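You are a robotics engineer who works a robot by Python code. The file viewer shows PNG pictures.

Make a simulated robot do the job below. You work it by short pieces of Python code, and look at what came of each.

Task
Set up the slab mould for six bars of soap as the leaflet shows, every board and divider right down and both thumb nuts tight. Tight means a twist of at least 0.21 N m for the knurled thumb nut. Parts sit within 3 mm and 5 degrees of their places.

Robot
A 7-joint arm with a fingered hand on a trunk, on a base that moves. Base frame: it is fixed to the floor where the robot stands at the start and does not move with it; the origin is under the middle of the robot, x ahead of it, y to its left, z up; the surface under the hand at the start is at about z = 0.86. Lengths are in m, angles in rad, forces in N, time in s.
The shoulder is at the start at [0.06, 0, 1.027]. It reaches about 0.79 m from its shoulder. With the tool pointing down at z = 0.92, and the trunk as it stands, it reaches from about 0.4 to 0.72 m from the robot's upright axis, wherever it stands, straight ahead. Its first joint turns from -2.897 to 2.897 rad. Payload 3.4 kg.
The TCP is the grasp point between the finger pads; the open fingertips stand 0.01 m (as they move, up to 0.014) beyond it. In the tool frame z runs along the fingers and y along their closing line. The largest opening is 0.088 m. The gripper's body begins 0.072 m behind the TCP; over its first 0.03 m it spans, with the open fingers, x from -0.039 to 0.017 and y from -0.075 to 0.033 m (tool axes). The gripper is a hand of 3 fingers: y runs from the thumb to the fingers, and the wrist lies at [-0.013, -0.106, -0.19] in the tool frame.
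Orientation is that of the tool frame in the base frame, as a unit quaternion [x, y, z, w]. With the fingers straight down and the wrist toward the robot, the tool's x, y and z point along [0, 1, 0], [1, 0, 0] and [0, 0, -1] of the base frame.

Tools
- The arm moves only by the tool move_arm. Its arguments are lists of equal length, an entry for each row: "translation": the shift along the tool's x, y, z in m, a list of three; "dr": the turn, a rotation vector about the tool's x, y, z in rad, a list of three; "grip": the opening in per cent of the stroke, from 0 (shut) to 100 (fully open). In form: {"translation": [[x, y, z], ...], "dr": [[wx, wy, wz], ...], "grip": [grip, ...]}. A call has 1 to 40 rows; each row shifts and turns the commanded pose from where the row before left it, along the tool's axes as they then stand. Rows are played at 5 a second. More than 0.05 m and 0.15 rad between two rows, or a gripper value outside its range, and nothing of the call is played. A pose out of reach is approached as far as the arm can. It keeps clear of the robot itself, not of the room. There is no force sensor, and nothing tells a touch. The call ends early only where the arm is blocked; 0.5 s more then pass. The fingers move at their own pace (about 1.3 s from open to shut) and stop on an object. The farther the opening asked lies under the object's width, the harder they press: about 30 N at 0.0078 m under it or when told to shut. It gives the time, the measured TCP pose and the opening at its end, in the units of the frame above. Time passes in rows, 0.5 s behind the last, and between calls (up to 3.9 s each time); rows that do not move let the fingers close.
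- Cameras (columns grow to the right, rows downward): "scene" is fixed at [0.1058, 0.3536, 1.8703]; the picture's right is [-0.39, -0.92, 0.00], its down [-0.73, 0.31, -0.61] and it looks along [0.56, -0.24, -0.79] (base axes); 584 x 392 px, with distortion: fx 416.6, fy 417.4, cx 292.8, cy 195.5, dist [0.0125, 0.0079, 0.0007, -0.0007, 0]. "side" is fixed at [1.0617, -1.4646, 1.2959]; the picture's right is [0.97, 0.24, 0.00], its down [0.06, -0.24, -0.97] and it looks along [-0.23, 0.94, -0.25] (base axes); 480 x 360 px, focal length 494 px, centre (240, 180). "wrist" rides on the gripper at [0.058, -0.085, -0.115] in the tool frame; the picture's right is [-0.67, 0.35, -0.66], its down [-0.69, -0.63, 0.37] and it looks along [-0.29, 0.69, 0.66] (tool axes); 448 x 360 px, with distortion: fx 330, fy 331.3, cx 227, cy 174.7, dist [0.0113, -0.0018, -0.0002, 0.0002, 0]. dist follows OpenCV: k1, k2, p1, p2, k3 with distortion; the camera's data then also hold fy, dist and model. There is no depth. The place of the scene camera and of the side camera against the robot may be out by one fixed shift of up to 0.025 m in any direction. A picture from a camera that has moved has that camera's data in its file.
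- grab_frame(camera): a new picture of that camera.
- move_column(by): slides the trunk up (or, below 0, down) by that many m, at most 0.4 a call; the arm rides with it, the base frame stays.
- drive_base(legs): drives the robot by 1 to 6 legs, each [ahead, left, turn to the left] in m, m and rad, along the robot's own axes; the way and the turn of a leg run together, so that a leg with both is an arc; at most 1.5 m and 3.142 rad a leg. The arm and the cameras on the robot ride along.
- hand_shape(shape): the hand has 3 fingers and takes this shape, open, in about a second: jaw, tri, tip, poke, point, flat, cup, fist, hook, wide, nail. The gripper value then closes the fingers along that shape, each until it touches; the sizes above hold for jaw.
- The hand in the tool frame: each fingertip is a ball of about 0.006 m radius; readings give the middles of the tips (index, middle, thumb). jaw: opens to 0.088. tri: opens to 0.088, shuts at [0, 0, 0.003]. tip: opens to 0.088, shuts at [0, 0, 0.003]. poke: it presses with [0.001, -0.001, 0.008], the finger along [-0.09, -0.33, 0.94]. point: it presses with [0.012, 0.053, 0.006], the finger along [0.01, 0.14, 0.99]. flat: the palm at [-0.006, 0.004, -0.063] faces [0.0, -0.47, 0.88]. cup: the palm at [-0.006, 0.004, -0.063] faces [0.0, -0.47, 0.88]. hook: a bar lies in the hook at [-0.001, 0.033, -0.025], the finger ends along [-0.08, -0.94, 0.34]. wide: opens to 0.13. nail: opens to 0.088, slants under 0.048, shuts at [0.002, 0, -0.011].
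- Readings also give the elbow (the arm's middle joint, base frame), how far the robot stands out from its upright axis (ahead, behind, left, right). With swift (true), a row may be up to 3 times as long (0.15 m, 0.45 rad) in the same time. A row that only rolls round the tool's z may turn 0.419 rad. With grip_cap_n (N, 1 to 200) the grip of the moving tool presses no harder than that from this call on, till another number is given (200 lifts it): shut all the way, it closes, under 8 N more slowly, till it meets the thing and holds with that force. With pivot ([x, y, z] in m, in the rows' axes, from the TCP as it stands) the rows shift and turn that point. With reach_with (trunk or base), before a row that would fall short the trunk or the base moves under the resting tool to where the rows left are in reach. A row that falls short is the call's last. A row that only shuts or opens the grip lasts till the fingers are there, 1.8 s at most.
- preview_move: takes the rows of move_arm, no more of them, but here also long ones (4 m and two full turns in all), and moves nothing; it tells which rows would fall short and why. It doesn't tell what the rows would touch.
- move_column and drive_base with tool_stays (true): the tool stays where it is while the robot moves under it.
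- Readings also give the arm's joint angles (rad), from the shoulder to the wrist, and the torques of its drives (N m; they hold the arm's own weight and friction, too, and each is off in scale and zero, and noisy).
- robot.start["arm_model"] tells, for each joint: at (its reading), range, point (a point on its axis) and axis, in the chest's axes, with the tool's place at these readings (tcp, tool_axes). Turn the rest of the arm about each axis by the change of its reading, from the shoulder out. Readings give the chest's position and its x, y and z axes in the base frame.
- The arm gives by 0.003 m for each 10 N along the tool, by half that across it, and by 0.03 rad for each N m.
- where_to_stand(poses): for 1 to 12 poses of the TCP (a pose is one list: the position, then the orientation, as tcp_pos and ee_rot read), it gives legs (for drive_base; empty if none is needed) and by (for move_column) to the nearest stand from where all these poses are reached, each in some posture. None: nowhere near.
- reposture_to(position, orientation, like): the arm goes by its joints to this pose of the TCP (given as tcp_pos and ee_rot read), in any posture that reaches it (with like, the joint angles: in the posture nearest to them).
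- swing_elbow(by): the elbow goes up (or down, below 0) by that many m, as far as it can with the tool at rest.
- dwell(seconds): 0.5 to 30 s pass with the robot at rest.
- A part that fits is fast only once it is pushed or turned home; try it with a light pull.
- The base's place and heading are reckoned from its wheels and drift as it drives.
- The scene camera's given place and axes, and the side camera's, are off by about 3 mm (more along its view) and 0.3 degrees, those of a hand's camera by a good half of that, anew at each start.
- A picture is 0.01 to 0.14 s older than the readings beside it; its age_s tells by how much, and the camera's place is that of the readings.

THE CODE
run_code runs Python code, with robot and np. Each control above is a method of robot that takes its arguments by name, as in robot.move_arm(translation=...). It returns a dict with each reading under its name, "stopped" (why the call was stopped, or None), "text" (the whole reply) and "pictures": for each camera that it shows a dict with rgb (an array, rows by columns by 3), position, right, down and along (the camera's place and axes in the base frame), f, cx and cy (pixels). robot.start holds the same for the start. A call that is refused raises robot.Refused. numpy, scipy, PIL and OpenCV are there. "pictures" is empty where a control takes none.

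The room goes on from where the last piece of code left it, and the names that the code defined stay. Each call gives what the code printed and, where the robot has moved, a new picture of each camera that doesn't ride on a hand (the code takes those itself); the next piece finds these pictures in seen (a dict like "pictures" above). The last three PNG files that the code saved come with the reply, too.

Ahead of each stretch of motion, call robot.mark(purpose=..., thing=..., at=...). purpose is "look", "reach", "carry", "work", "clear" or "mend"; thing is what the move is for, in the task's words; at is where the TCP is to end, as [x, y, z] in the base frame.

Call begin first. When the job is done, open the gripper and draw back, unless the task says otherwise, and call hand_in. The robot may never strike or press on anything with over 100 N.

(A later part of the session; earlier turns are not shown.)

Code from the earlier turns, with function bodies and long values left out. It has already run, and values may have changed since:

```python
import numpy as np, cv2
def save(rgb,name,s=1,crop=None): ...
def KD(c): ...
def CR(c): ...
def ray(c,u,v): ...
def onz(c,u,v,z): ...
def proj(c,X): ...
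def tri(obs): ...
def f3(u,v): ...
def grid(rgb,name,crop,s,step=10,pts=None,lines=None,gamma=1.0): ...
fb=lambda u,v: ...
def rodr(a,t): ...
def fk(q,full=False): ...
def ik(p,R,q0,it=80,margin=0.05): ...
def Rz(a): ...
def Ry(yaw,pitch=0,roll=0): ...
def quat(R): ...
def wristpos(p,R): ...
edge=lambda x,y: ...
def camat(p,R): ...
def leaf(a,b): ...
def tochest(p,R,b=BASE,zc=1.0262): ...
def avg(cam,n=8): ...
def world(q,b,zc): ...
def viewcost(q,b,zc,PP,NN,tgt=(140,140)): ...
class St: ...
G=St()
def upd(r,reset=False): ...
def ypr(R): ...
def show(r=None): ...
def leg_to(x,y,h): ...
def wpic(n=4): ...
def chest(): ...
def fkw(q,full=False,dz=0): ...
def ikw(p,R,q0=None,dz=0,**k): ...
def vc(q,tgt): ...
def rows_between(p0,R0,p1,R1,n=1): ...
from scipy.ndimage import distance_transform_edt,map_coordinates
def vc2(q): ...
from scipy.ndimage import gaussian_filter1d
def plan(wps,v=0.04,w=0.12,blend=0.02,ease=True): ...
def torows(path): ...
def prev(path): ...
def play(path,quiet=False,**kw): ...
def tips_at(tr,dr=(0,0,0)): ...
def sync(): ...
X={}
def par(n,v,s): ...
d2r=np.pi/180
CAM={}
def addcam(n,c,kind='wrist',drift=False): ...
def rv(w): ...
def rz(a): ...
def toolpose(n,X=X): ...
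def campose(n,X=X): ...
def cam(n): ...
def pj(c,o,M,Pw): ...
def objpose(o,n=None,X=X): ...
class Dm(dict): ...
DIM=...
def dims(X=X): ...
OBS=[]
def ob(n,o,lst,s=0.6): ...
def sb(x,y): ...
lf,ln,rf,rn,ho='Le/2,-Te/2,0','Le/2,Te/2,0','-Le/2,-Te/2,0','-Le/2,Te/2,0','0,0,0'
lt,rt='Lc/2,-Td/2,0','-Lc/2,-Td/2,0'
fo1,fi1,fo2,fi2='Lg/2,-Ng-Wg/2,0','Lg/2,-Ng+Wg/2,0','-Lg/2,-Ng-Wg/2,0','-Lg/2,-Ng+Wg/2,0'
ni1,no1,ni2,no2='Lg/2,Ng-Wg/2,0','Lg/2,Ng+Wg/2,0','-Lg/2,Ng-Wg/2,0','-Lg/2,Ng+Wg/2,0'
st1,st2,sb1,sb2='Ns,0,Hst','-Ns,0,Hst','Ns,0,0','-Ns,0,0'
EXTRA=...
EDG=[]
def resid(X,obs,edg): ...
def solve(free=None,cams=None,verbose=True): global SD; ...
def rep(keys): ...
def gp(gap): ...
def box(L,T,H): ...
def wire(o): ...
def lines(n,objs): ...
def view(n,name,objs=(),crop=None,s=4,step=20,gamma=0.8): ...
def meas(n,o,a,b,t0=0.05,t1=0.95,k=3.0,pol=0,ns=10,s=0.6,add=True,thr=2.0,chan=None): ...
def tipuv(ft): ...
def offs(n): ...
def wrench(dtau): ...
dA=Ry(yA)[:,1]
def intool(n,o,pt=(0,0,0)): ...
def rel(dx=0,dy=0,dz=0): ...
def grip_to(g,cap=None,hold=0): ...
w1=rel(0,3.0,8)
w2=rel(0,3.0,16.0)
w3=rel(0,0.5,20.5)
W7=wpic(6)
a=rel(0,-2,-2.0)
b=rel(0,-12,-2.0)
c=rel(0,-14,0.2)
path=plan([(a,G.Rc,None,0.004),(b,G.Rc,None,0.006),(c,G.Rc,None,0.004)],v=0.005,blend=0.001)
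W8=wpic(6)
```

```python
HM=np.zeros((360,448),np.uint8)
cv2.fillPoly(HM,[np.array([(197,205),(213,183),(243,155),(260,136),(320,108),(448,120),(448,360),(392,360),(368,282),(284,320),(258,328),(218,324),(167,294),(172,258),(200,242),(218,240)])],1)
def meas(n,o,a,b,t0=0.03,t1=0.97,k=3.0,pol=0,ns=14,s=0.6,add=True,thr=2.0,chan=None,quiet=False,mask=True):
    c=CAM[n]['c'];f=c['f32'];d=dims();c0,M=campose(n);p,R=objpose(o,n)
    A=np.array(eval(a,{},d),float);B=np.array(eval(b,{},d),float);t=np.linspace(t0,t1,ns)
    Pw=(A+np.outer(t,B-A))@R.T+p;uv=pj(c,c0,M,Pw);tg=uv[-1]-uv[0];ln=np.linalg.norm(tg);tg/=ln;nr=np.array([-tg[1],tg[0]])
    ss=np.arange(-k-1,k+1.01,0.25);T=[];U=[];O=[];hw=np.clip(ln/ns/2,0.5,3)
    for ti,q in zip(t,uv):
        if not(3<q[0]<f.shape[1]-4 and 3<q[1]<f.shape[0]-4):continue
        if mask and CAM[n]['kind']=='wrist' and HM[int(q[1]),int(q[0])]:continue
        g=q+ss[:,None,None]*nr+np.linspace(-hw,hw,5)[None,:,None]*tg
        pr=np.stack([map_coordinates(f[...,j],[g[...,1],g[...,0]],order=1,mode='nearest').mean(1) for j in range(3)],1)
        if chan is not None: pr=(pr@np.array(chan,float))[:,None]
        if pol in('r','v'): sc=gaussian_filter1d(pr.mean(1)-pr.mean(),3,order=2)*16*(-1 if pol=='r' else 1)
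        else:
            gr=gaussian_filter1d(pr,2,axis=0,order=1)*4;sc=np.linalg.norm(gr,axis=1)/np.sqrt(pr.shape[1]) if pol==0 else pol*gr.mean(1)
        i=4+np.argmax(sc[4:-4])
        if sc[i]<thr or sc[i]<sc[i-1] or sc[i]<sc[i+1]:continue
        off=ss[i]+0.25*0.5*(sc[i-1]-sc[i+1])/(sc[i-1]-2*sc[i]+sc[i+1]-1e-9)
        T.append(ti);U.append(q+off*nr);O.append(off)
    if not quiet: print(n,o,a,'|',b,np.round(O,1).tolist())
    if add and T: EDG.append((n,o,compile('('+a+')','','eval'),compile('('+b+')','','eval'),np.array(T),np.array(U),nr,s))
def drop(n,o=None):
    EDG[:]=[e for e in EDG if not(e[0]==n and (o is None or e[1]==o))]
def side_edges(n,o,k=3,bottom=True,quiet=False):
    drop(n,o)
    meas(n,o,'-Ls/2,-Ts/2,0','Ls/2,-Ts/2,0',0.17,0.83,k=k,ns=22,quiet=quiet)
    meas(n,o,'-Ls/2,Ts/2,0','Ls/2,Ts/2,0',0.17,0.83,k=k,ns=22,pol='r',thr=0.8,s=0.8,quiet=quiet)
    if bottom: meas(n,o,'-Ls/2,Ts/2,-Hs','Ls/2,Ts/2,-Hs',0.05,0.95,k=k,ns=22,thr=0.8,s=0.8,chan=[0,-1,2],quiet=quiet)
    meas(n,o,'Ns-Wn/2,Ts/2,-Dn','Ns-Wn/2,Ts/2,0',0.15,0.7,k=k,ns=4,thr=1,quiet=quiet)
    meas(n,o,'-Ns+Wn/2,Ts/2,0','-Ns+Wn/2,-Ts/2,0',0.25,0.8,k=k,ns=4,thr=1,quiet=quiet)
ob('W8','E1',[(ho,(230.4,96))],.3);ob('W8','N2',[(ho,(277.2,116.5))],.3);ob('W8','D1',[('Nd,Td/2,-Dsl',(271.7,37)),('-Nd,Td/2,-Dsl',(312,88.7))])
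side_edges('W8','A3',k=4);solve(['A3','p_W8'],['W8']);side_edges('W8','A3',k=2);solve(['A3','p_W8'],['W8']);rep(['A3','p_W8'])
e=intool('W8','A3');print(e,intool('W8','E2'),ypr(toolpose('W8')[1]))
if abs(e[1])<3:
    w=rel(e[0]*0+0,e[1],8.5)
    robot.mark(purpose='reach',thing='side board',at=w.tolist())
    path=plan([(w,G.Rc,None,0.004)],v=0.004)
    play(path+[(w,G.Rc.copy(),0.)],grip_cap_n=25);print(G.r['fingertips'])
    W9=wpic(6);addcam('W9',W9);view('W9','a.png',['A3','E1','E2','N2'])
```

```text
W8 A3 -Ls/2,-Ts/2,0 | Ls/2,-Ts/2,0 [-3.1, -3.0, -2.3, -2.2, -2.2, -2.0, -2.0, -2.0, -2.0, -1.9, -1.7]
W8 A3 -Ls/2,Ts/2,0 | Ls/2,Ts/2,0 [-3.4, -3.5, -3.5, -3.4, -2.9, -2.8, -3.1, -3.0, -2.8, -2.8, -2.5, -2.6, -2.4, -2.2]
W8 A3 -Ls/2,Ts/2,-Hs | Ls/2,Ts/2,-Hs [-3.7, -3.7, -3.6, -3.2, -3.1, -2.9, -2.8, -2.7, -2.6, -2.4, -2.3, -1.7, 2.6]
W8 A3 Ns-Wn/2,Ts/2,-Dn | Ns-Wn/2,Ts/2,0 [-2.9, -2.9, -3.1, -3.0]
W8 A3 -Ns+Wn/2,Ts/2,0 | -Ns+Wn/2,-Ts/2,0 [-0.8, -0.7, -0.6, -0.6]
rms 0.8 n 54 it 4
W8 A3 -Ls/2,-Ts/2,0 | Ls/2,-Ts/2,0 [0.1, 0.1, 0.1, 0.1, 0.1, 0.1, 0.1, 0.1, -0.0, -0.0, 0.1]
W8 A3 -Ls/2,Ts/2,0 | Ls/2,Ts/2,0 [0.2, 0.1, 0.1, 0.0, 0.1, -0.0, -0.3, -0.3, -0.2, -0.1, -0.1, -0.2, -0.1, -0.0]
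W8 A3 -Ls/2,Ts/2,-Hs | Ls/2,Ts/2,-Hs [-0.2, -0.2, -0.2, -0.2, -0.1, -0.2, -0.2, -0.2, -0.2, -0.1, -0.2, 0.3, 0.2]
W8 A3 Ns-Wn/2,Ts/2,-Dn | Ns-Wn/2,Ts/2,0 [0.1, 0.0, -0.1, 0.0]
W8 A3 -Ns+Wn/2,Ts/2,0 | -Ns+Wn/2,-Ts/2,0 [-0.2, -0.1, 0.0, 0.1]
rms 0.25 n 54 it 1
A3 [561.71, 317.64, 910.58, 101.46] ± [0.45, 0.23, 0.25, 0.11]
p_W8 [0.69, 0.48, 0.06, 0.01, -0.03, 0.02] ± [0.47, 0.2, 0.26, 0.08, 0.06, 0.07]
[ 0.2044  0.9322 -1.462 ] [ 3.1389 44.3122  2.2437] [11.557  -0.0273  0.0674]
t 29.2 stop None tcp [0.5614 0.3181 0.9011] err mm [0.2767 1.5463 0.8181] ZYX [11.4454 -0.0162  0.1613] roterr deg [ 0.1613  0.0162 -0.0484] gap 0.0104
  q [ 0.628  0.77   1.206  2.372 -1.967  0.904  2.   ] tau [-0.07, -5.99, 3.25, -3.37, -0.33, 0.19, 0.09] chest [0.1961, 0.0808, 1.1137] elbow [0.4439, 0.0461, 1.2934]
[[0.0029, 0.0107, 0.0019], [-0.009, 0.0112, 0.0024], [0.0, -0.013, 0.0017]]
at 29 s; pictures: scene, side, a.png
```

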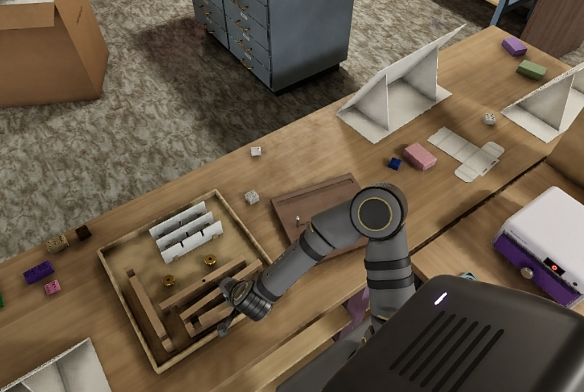

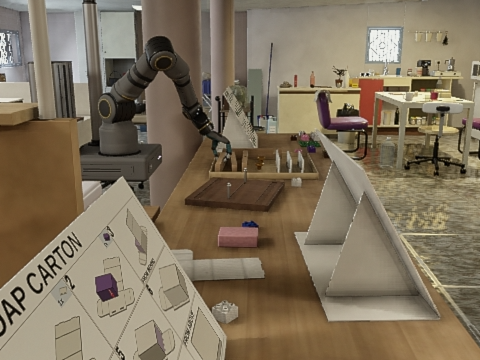

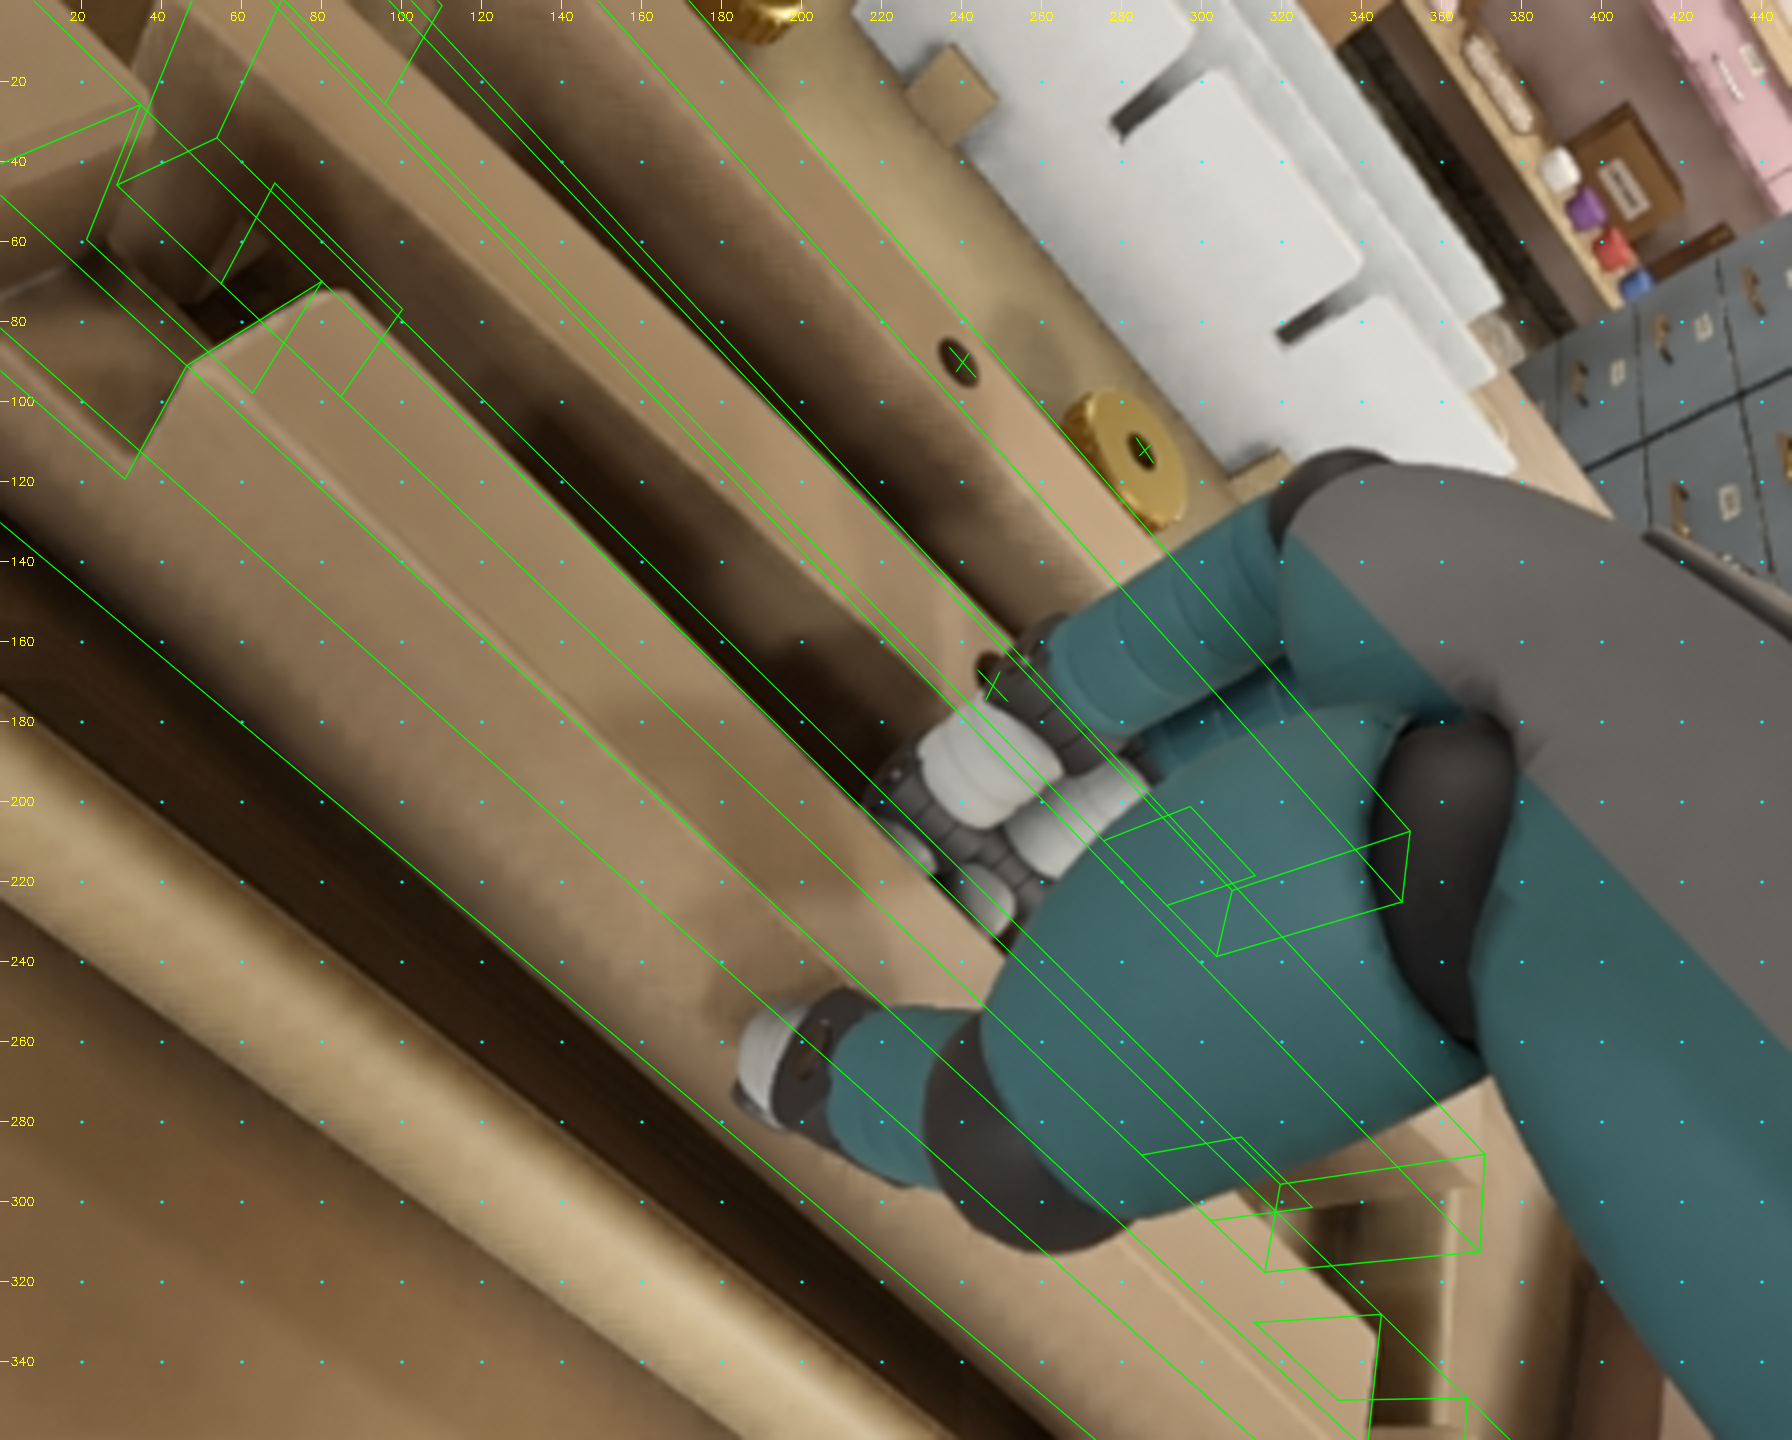

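```python
def Mpt(x,y,z=0):
    p,R=objpose('M');return p+R@np.array([x,y,z])
yM=X['M'][3]/d2r-90
lift=G.pc+[0.004,0,0.06];p3=np.array([0.69,0.065,0.985])
print(proj(camat(p3,Ry(yM+2)),[Mpt(0.123,-0.093),Mpt(0.098,0,0.047),Mpt(-0.098,0,0.047),Mpt(-0.123,-0.093),Mpt(0.134,-0.124)]))
path=plan([(G.pc+[0,0,0.025],G.Rc,0,0.012),(lift,G.Rc,0,0.02),(np.array([0.60,0.26,0.985]),Ry(9),0),(p3,Ry(yM+2),0)],v=0.035,blend=0.025)
if prev(path):
    robot.mark(purpose='carry',thing='side board',at=Mpt(0,-0.093,0.03).tolist())
    play(path);print(G.r['fingertips']);W10=wpic(8);addcam('W10',W10)
    par('h_A',[0.0003,0,-0.0095,0,0,0],[0.003,0.003,0.003,0.1,0.05,0.05])
    view('W10','a.png',['h_A','M']);view('W10','b.png',s=4,step=10)
```

```text
[[163.8403 139.8422]
 [156.4475 217.9477]
 [340.6128 392.5151]
 [326.2082 308.7607]
 [172.2435 113.5467]]
14 rows: every row is in reach
fingertips at the last pose, as now bent (base frame): [[0.701, 0.069, 0.982], [0.701, 0.057, 0.982], [0.677, 0.065, 0.983]]
t 32.5 stop None tcp [0.6896 0.0637 0.9855] err mm [-0.4 -1.3  0.5] ZYX [0.8106 0.0793 0.2437] roterr deg [0.2425 0.0827 0.0037] gap 0.01
  q [ 1.578  0.843  1.478  2.135 -1.518  0.663  0.953] tau [-0.49, -6.16, 4.29, -4.5, -0.17, -0.27, 0.13] chest [0.196, 0.0803, 1.1152] elbow [0.3284, -0.0938, 1.2885]
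[[0.0029, 0.0107, 0.0019], [-0.009, 0.0112, 0.0024], [0.0, -0.013, 0.0017]]
at 33 s; pictures: scene, side, a.png, b.png
```

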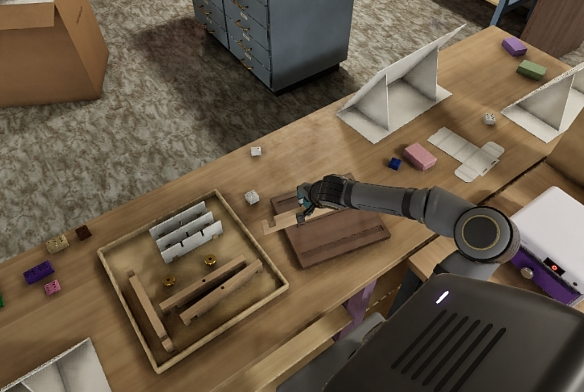

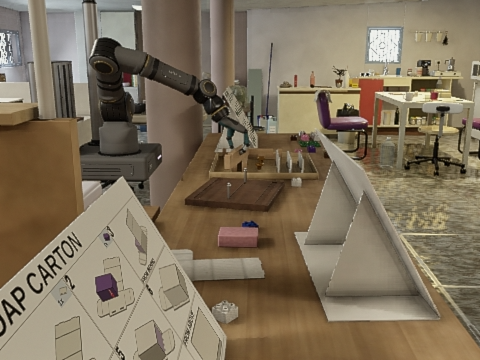

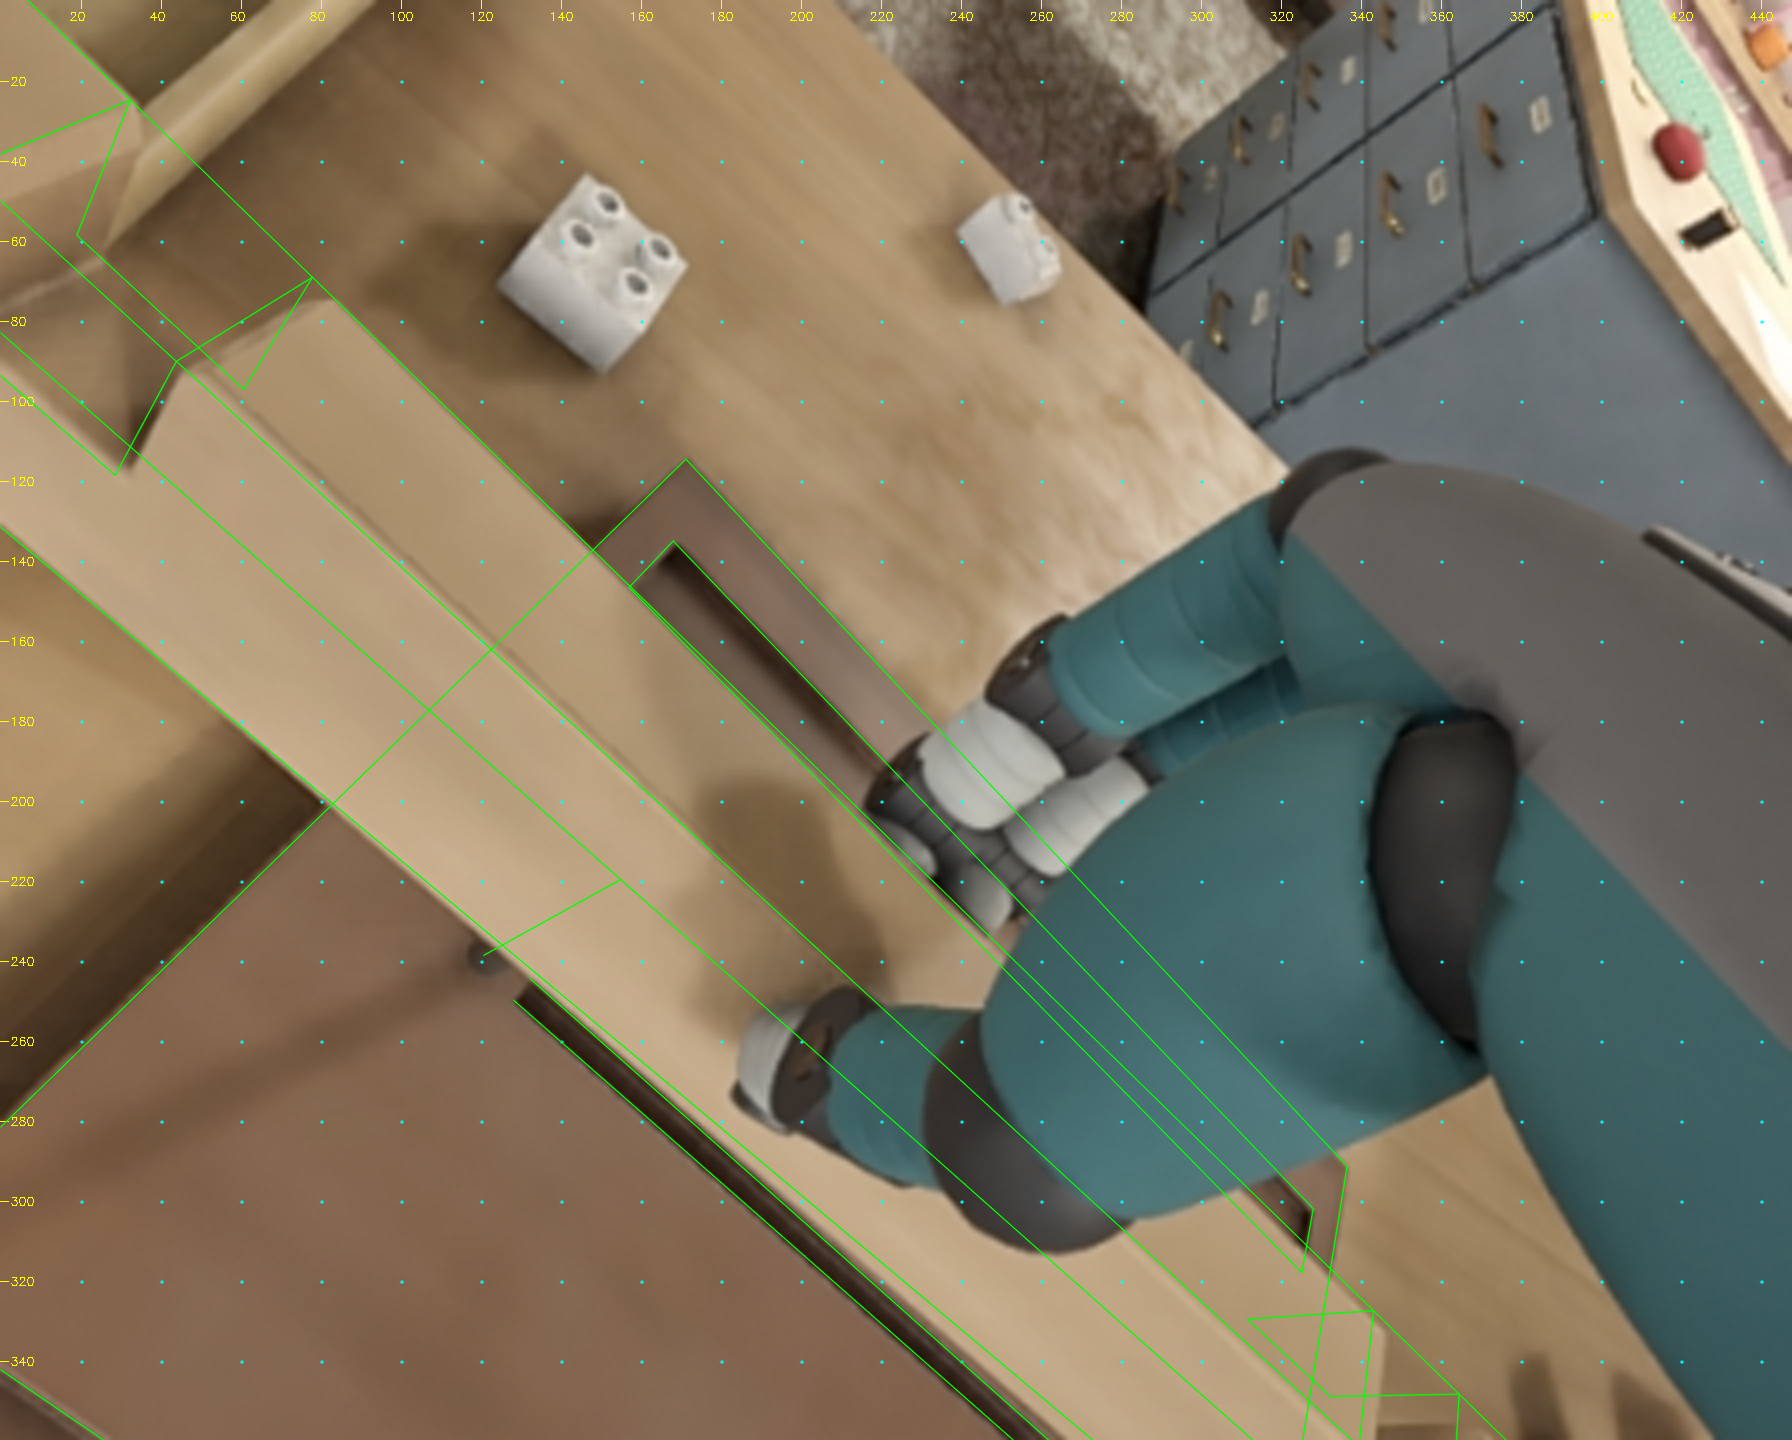

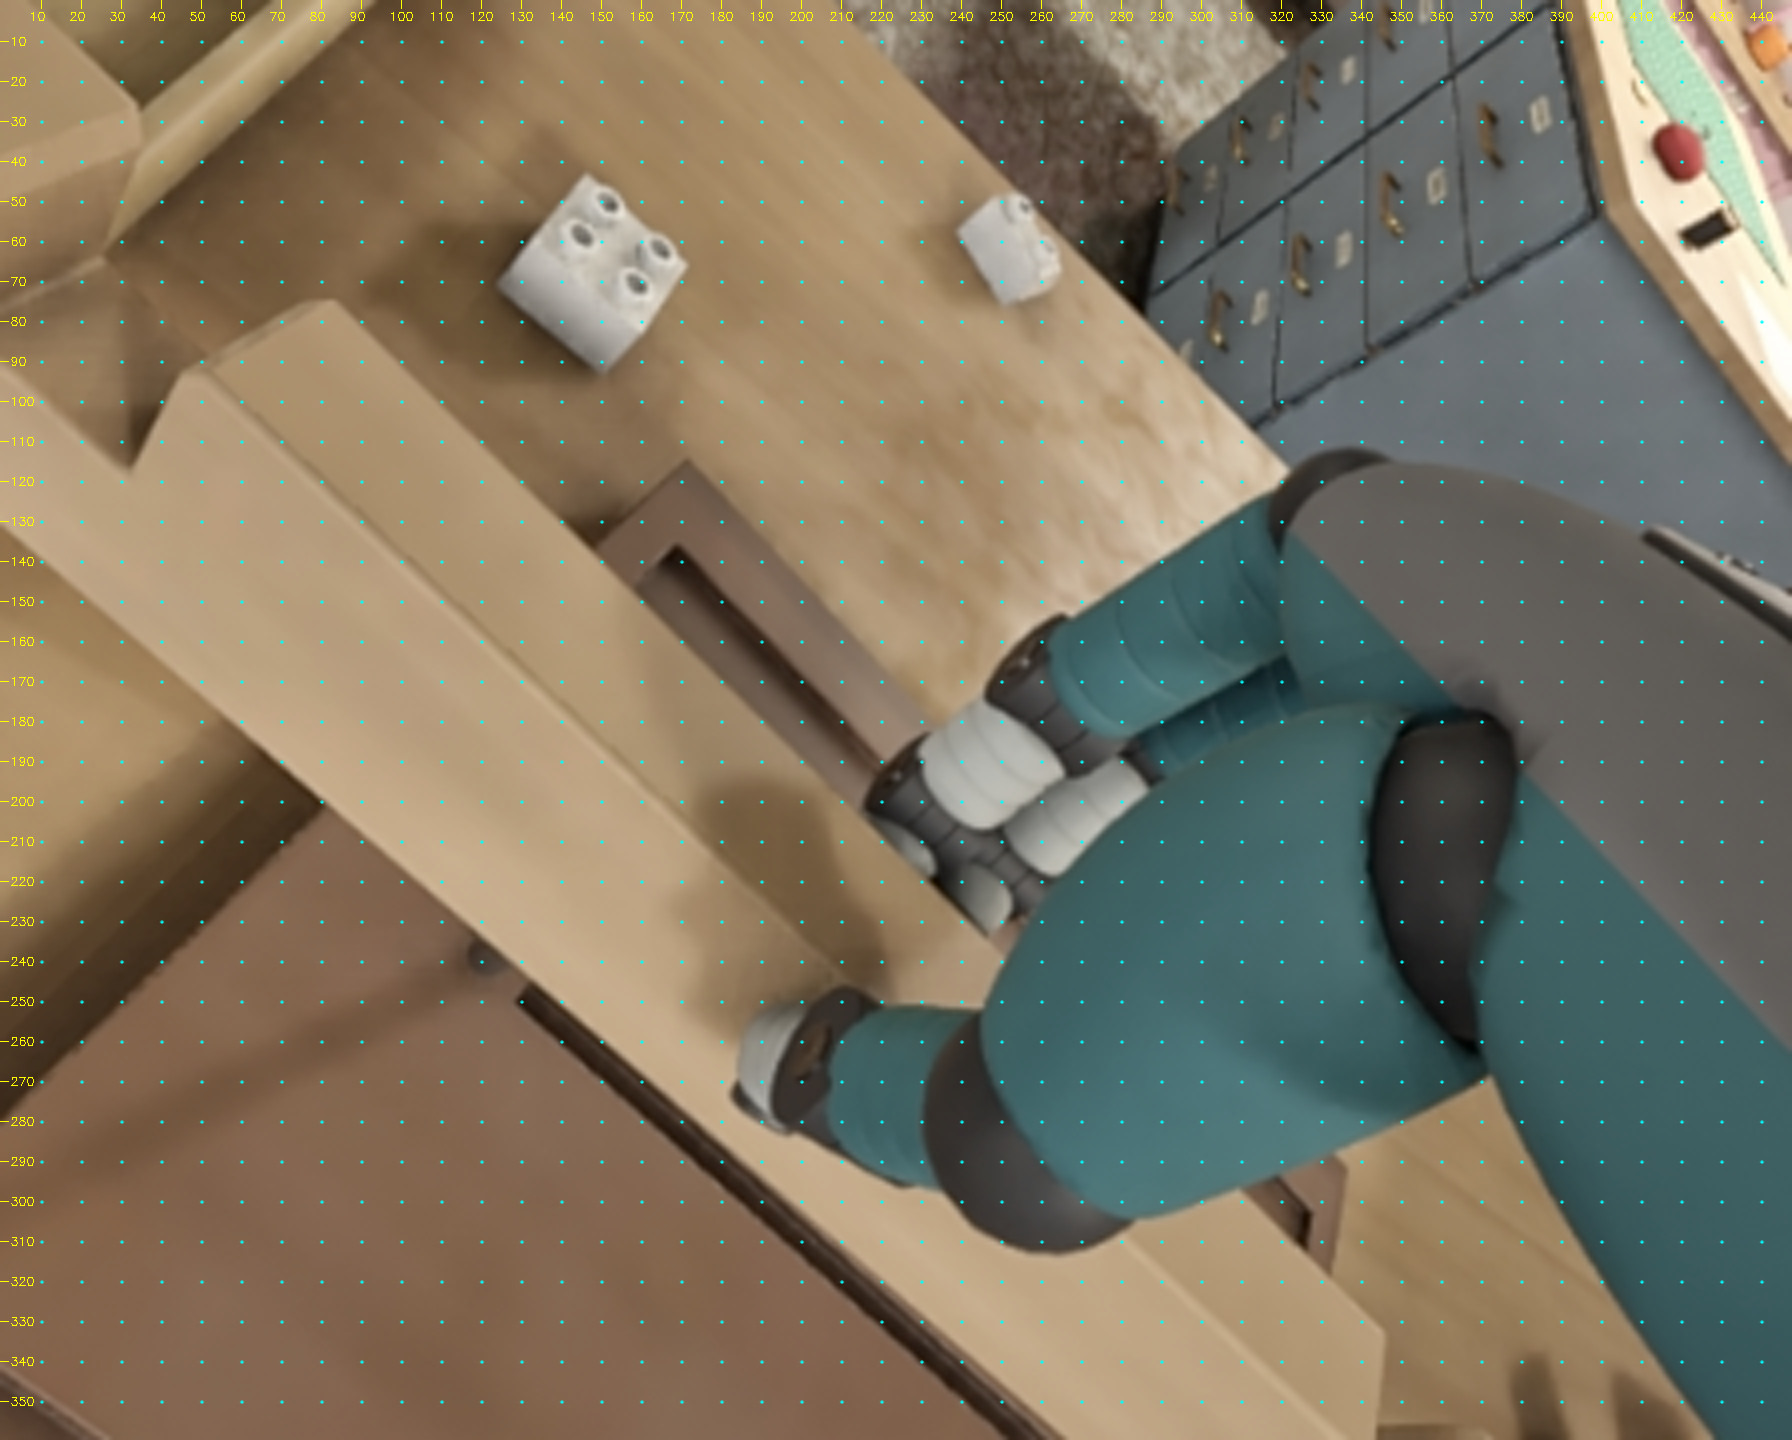

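```python
view('W10','a.png',crop=(0,0,110,145),s=10,step=10);view('W10','b.png',crop=(270,270,380,360),s=12,step=10);view('W10','c.png',crop=(100,100,230,280),s=8,step=10)
```

```text
at 33 s; pictures: a.png, b.png, c.png
```

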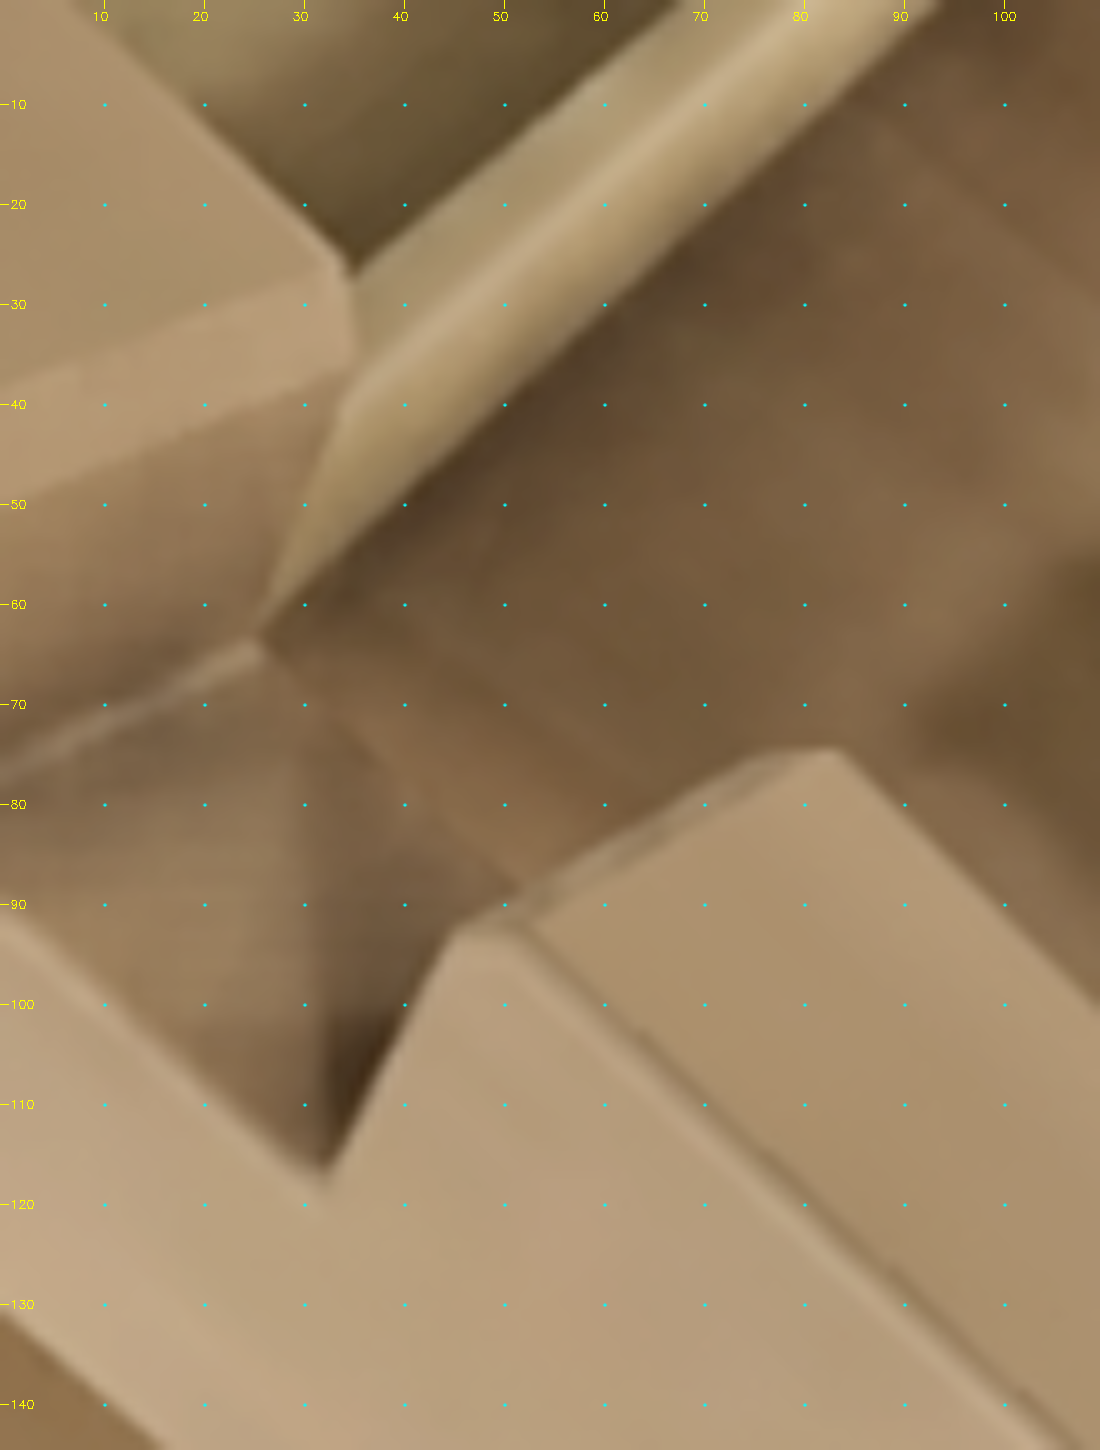

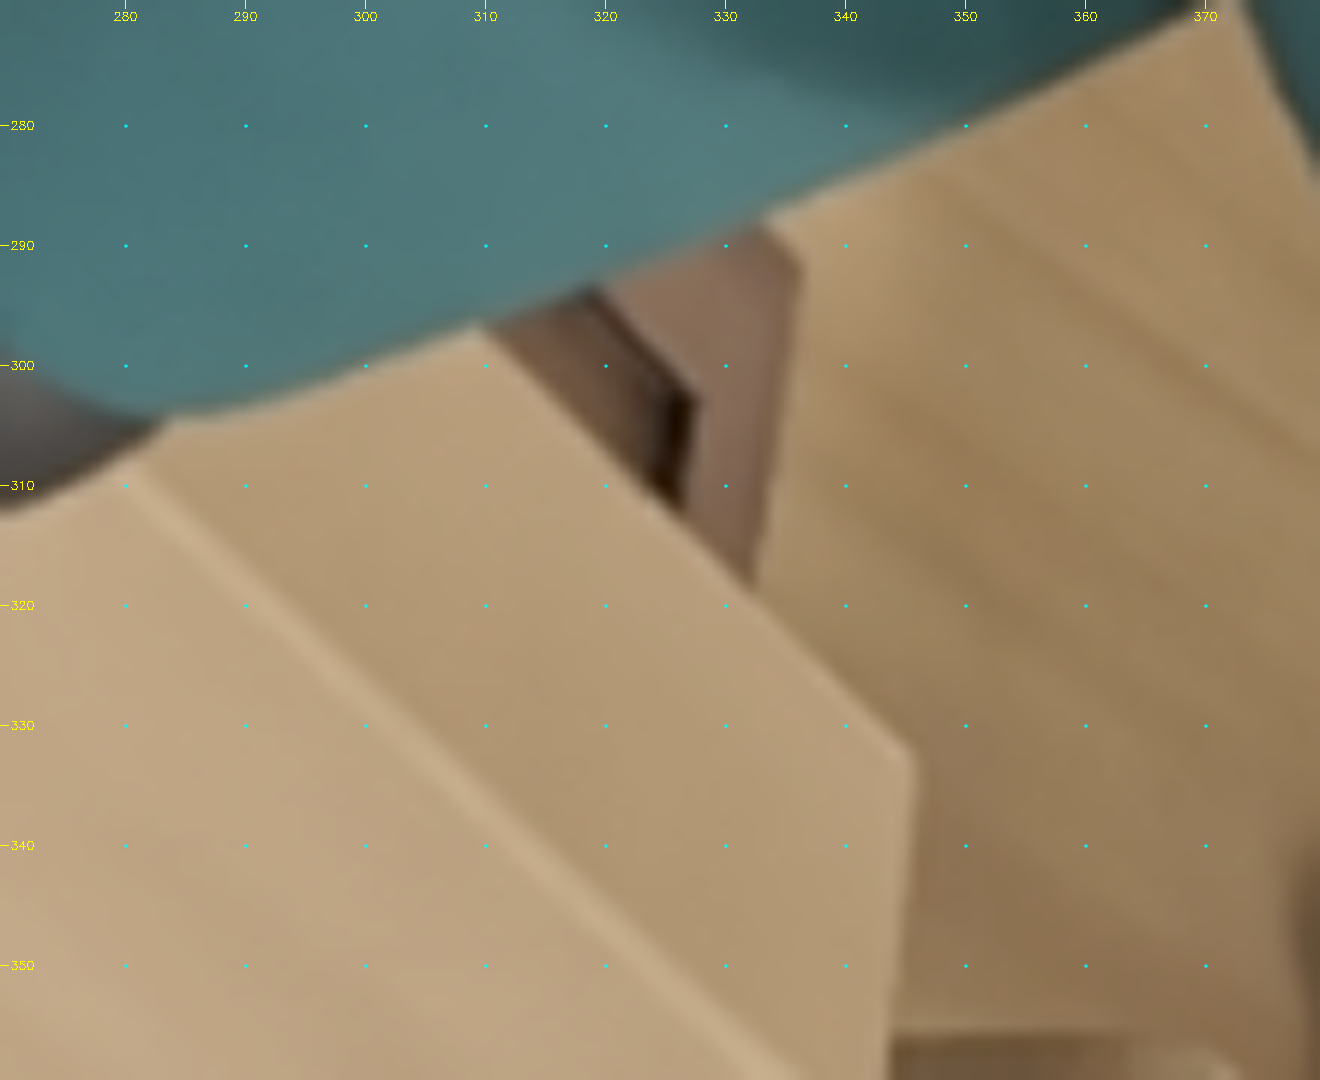

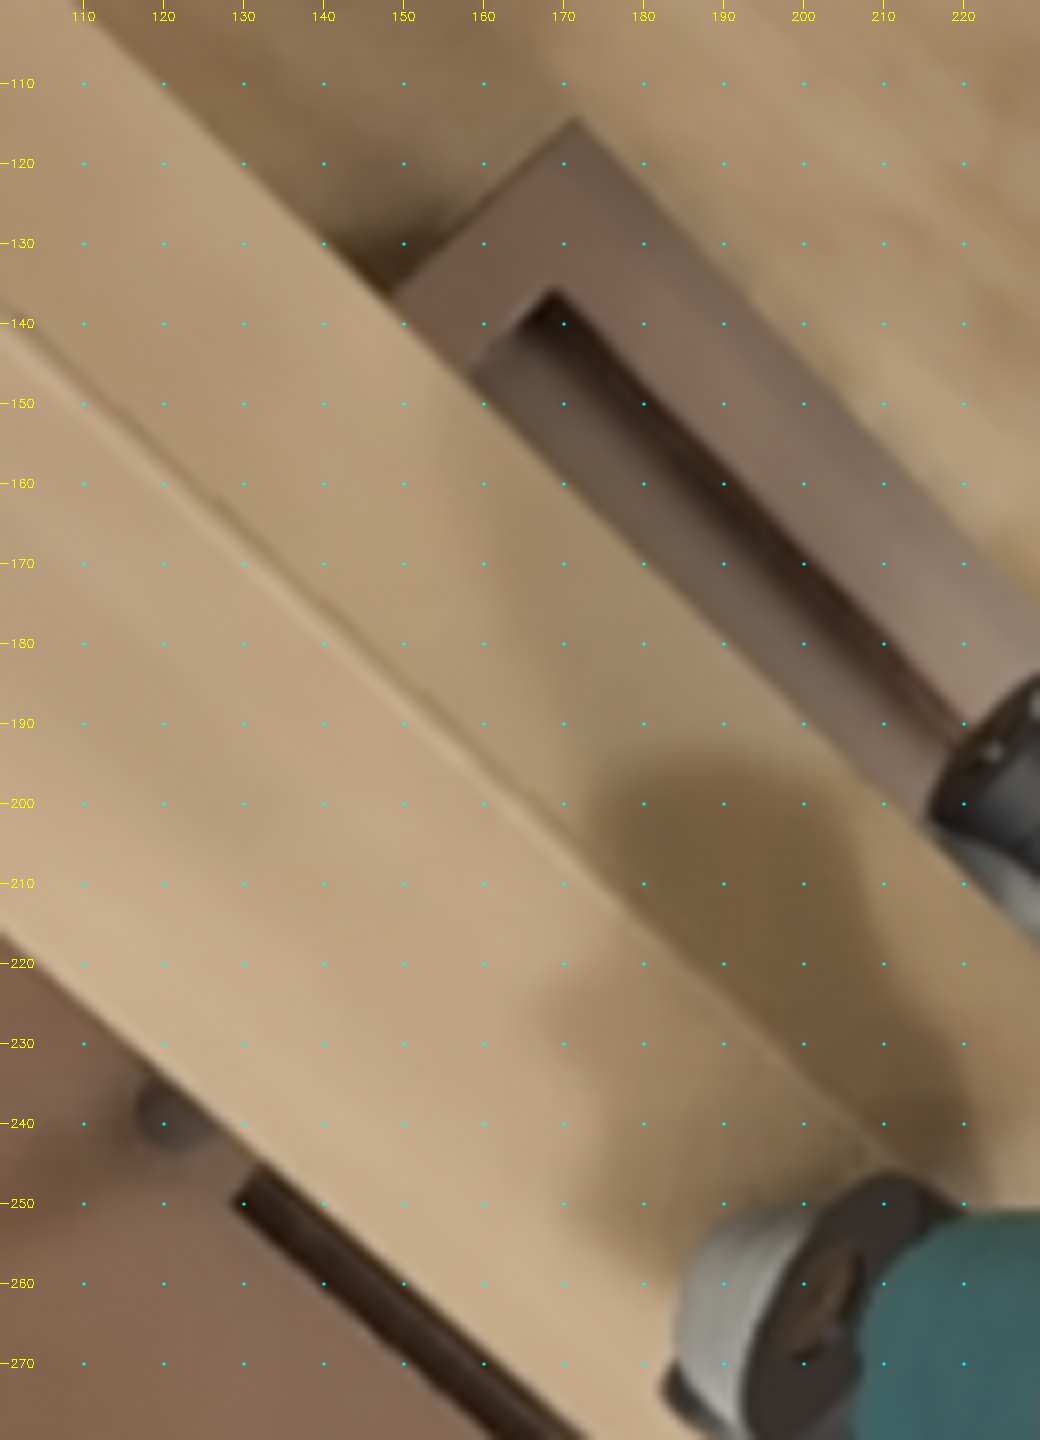

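```python
for k,(v,s) in dict(Wi=(0.018,0.002),Cn=(0.002,0.001)).items(): DIM[k]=(v,s);par(k,v,s)
def side_edges(n,o,k=3,bottom=True,quiet=False):
    drop(n,o);kw=dict(k=k,quiet=quiet)
    meas(n,o,'-Ls/2,-Ts/2,0','Ls/2,-Ts/2,0',0.16,0.84,ns=26,**kw)
    meas(n,o,'-Ls/2,-Ts/2,0','Ls/2,-Ts/2,0',0.955,0.985,ns=3,**kw)
    meas(n,o,'-Ls/2,Ts/2,0','Ls/2,Ts/2,0',0.17,0.83,ns=26,pol=-1,thr=1.0,s=0.8,**kw)
    if bottom: meas(n,o,'-Ls/2,Ts/2,-Hs','Ls/2,Ts/2,-Hs',0.05,0.95,ns=26,thr=0.8,s=0.6,**({'chan':[0,-1,2]} if bottom=='c' else {}),**kw)
    meas(n,o,'Ns-Wi/2,Ts/2,-Dn','Ns-Wi/2,Ts/2,-Cn',0.15,0.85,ns=5,thr=1,s=0.4,**kw)
    meas(n,o,'Ns+Wi/2,-Ts/2,-Dn','Ns+Wi/2,-Ts/2,-Cn',0.3,0.8,ns=3,thr=1,s=0.6,**kw)
    meas(n,o,'Ns-Wi/2,Ts/2,-Cn','Ns-Wi/2,-Ts/2,-Cn',0.2,0.8,ns=4,thr=1,s=0.6,**kw)
    meas(n,o,'Ns-Wi/2,Ts/2,-Dn','Ns+Wi/2,Ts/2,-Dn',0.15,0.7,ns=4,thr=1,s=0.8,**kw)
    meas(n,o,'-Ns+Wi/2+Cn,Ts/2,0','-Ns+Wi/2+Cn,-Ts/2,0',0.25,0.85,ns=5,thr=1,s=0.4,**kw)
ob('W10','h_A',[('Ns-Wi/2,Ts/2,-Dn',(32.3,118.7)),('Ns-Wi/2-Cn,-Ts/2,0',(83.7,74.2)),('Ns-Wi/2,Ts/2,-Cn',(45.2,92.3)),('Ns+Wi/2+Cn,-Ts/2,0',(34,25.5)),('Ns+Wi/2,-Ts/2,-Cn',(35.2,36)),('Ns+Wi/2,-Ts/2,-Dn',(25,63.2)),('-Ns+Wi/2+Cn,-Ts/2,0',(346,332.5))],0.7)
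ob('W10','M',[(fo1,(168.8,135)),(fo2,(328,302.3)),('Bx/2,-By/2,0',(171.3,114.1)),('-Bx/2,-By/2,0',(336.6,291.5)),(sb1,(120.9,238.7)),('Lsl/2,Wsl/2,0',(128.2,250))],0.4)
solve(['h_A','p_W10','Wi','Cn'],['W10']);side_edges('W10','h_A',k=2.5)
meas('W10','M','-Lsl/2,Wsl/2,0','Lsl/2,Wsl/2,0',0.45,0.97,k=2.5);meas('W10','M','Bx/2,-By/2,0','Bx/2,By/2,0',0.55,0.72,k=2.5,ns=6);meas('W10','M',fo2,fo1,0.7,0.97,k=2,ns=6)
for e,pl in (((fo2,fo1),'r'),((fi2,fi1),0),((ni2,ni1),'r'),((no2,no1),0),((fi1,fo1),0),((no1,ni1),0)): meas('W3','M',*e,0.1,0.9,k=2,pol=pl,thr=0.8,add=False,ns=10)
meas('W3','M','-Lsl/2,Wsl/2,0','Lsl/2,Wsl/2,0',0.1,0.8,k=2.5,mask=False);meas('W3','M','Bx/2,-By/2,0','Bx/2,By/2,0',0.15,0.85,k=2.5,mask=False)
solve();rep([k for k in X if not k.startswith('p_')]+['p_W10'])
```

```text
rms 0.98 n 26 it 7
W10 h_A -Ls/2,-Ts/2,0 | Ls/2,-Ts/2,0 [-0.4, -0.4, -0.3, -0.4, -0.4, -0.5, -0.3, -0.3, -0.2, -0.4, -0.4, -0.4, -0.3]
W10 h_A -Ls/2,-Ts/2,0 | Ls/2,-Ts/2,0 [0.3, 0.2, -0.2]
W10 h_A -Ls/2,Ts/2,0 | Ls/2,Ts/2,0 [1.1, 1.1, 1.0, 0.9, 0.9, -0.5, -0.1, -0.5, -0.1, -0.0, -0.0, -0.1, -0.1, -0.2, -0.1, -0.1, -0.0]
W10 h_A -Ls/2,Ts/2,-Hs | Ls/2,Ts/2,-Hs [0.9, 0.8, 0.7, -0.1, -0.1, -0.2, -0.3, -0.4, -0.4, -0.6, -0.6, -0.7, -0.8, -0.9]
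W10 h_A Ns-Wi/2,Ts/2,-Dn | Ns-Wi/2,Ts/2,-Cn [-0.2, -0.2, -0.2, -0.0, 0.1]
W10 h_A Ns+Wi/2,-Ts/2,-Dn | Ns+Wi/2,-Ts/2,-Cn [2.5, -0.6, -0.3]
W10 h_A Ns-Wi/2,Ts/2,-Cn | Ns-Wi/2,-Ts/2,-Cn [0.2, -0.1, -0.3, -0.5]
W10 h_A Ns-Wi/2,Ts/2,-Dn | Ns+Wi/2,Ts/2,-Dn [0.0, 0.1, 0.3]
W10 h_A -Ns+Wi/2+Cn,Ts/2,0 | -Ns+Wi/2+Cn,-Ts/2,0 [0.1, 0.1, 0.3, 0.1]
W10 M -Lsl/2,Wsl/2,0 | Lsl/2,Wsl/2,0 [-0.6, -0.6, -0.6, -0.5, -0.5, -0.4, -0.5, -0.5]
W10 M Bx/2,-By/2,0 | Bx/2,By/2,0 [1.3, 1.1, 1.1, 1.6, 1.4, 2.0]
W10 M -Lg/2,-Ng-Wg/2,0 | Lg/2,-Ng-Wg/2,0 [-0.0, 0.1, 0.2, 0.1, 0.4]
W3 M -Lg/2,-Ng-Wg/2,0 | Lg/2,-Ng-Wg/2,0 [1.0, 0.9, 0.8, 0.7, 0.6, 0.6, 0.7, 0.6, 0.7, 0.5]
W3 M -Lg/2,-Ng+Wg/2,0 | Lg/2,-Ng+Wg/2,0 [-0.1, -0.0, -0.2, -0.0, -0.0, -0.0, 0.0, 0.1, 0.0, 0.1]
W3 M -Lg/2,Ng-Wg/2,0 | Lg/2,Ng-Wg/2,0 [0.5]
W3 M -Lg/2,Ng+Wg/2,0 | Lg/2,Ng+Wg/2,0 [1.4]
W3 M Lg/2,-Ng+Wg/2,0 | Lg/2,-Ng-Wg/2,0 [-0.1, -0.1, -0.1, -0.1, -0.1, -0.2, -0.2, -0.1, -0.0, -0.0]
W3 M Lg/2,Ng+Wg/2,0 | Lg/2,Ng-Wg/2,0 [-0.2, 0.0, -0.0, -0.1, -0.0, -0.1, -0.3, -0.1, -0.3, -0.2]
W3 M -Lsl/2,Wsl/2,0 | Lsl/2,Wsl/2,0 [-0.3, -0.4, -0.3, -0.3, -0.3, -0.3, -0.4, -0.3, -0.3, -0.4, -0.4, -0.4, -0.4, -0.5]
W3 M Bx/2,-By/2,0 | Bx/2,By/2,0 [0.6, 0.6, 0.7, 0.6, 0.6, 0.7, 0.7, 0.7, 0.6, 0.6, 0.6, 0.6, 0.6, 0.5]
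rms 0.56 n 757 it 2
he [0.33, 2.08, 0.52, 0.12, -0.03, -0.0] ± [0.81, 0.8, 0.71, 0.09, 0.07, 0.12]
scene [5.98, -6.51, -2.55, 0.14, -0.18, -0.15] ± [3.83, 3.97, 3.7, 0.18, 0.23, 0.14]
side [7.45, -1.1, -1.99, 0.11, -0.07, -0.09] ± [8.84, 13.58, 8.93, 0.31, 0.39, 0.31]
drift [-0.26, 0.42, 0.11] ± [1.03, 1.05, 0.1]
Ls [244.48] ± [0.76]
Ts [17.37] ± [0.09]
Hs [42.87] ± [0.25]
Ns [97.75] ± [0.3]
Wn [20.37] ± [0.28]
Dn [19.77] ± [0.25]
Le [235.85] ± [0.66]
Te [17.11] ± [0.14]
He [39.44] ± [0.55]
Ng [93.16] ± [0.31]
Wg [19.1] ± [0.39]
Lg [246.37] ± [0.86]
Hst [47.34] ± [0.64]
Ld [174.54] ± [0.8]
Lc [167.91] ± [0.84]
Hd [54.27] ± [0.87]
Hc [49.23] ± [1.08]
Td [3.15] ± [0.48]
Bx [269.12] ± [0.88]
By [248.42] ± [1.06]
Lsl [177.12] ± [0.85]
Wsl [5.75] ± [0.38]
Nd [30.39] ± [0.26]
Wm [18.82] ± [0.61]
Dm [20.08] ± [0.79]
A [552.09, 306.04, 910.21, 101.07] ± [0.84, 0.83, 0.65, 0.17]
B [639.07, 511.71, 910.17, 12.11] ± [1.04, 0.97, 0.63, 0.15]
E2 [603.64, 329.23, 906.49, 101.54] ± [0.87, 0.82, 0.66, 0.15]
E1 [643.12, 366.63, 906.61, 102.18] ± [0.96, 0.85, 0.67, 0.17]
D1 [772.83, 361.28, 921.41, 102.13] ± [1.35, 0.97, 1.11, 0.47]
D2 [818.21, 369.53, 916.53, 101.95] ± [1.81, 1.09, 1.17, 0.48]
D3 [861.32, 379.06, 916.51, 102.11] ± [2.05, 1.15, 1.16, 0.53]
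M [710.55, -20.92, 882.04, 88.74] ± [0.89, 0.91, 1.04, 0.14]
N1 [691.38, 449.91, 889.8] ± [1.1, 0.95, 0.76]
N2 [706.82, 334.0, 889.78] ± [1.13, 0.89, 0.77]
A2 [576.86, 319.77, 910.22, 101.94] ± [0.85, 0.83, 0.62, 0.16]
Dsl [23.7] ± [0.9]
A3 [561.41, 317.67, 910.5, 101.48] ± [0.99, 0.83, 0.3, 0.17]
h_A [0.2, -0.44, -9.52, 1.37, -1.86, 1.93] ± [0.79, 0.76, 0.62, 0.23, 0.25, 0.23]
Wi [19.64] ± [0.21]
Cn [1.86] ± [0.15]
p_W10 [-0.02, -0.06, -0.14, -0.02, 0.0, 0.06] ± [0.65, 0.66, 0.63, 0.07, 0.08, 0.07]
at 33 s; pictures: none, as the robot has not moved
```

```python
def objpose(o,n=None,X=X):
    v=X[o]
    if o.startswith('h_'):
        p,R=toolpose(CAM[n].get('ref',n),X);return p+R@v[:3],R@rv(v[3:6])@np.diag([1.,-1,-1])
    if len(v)==3: return v,np.eye(3)
    if len(v)==4: return v[:3],rz(v[3])
    return v[:3],rz(v[3])@rv(np.array([v[4],v[5],0]))
def statics(tag,ref=None,n=10):
    for k,cn in(('S','scene'),('D','side')):
        addcam(k+tag,avg(cn,n),cn)
        if ref: CAM[k+tag]['ref']=ref
statics('10','W10')
view('D10','a.png',['h_A','M'],crop=(210,130,270,200),s=18,step=10);view('D10','b.png',crop=(210,130,270,200),s=18,step=10);view('S10','c.png',['h_A','M'],crop=(250,165,400,275),s=10,step=10)
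```

```text
at 33 s; pictures: a.png, b.png, c.png
```

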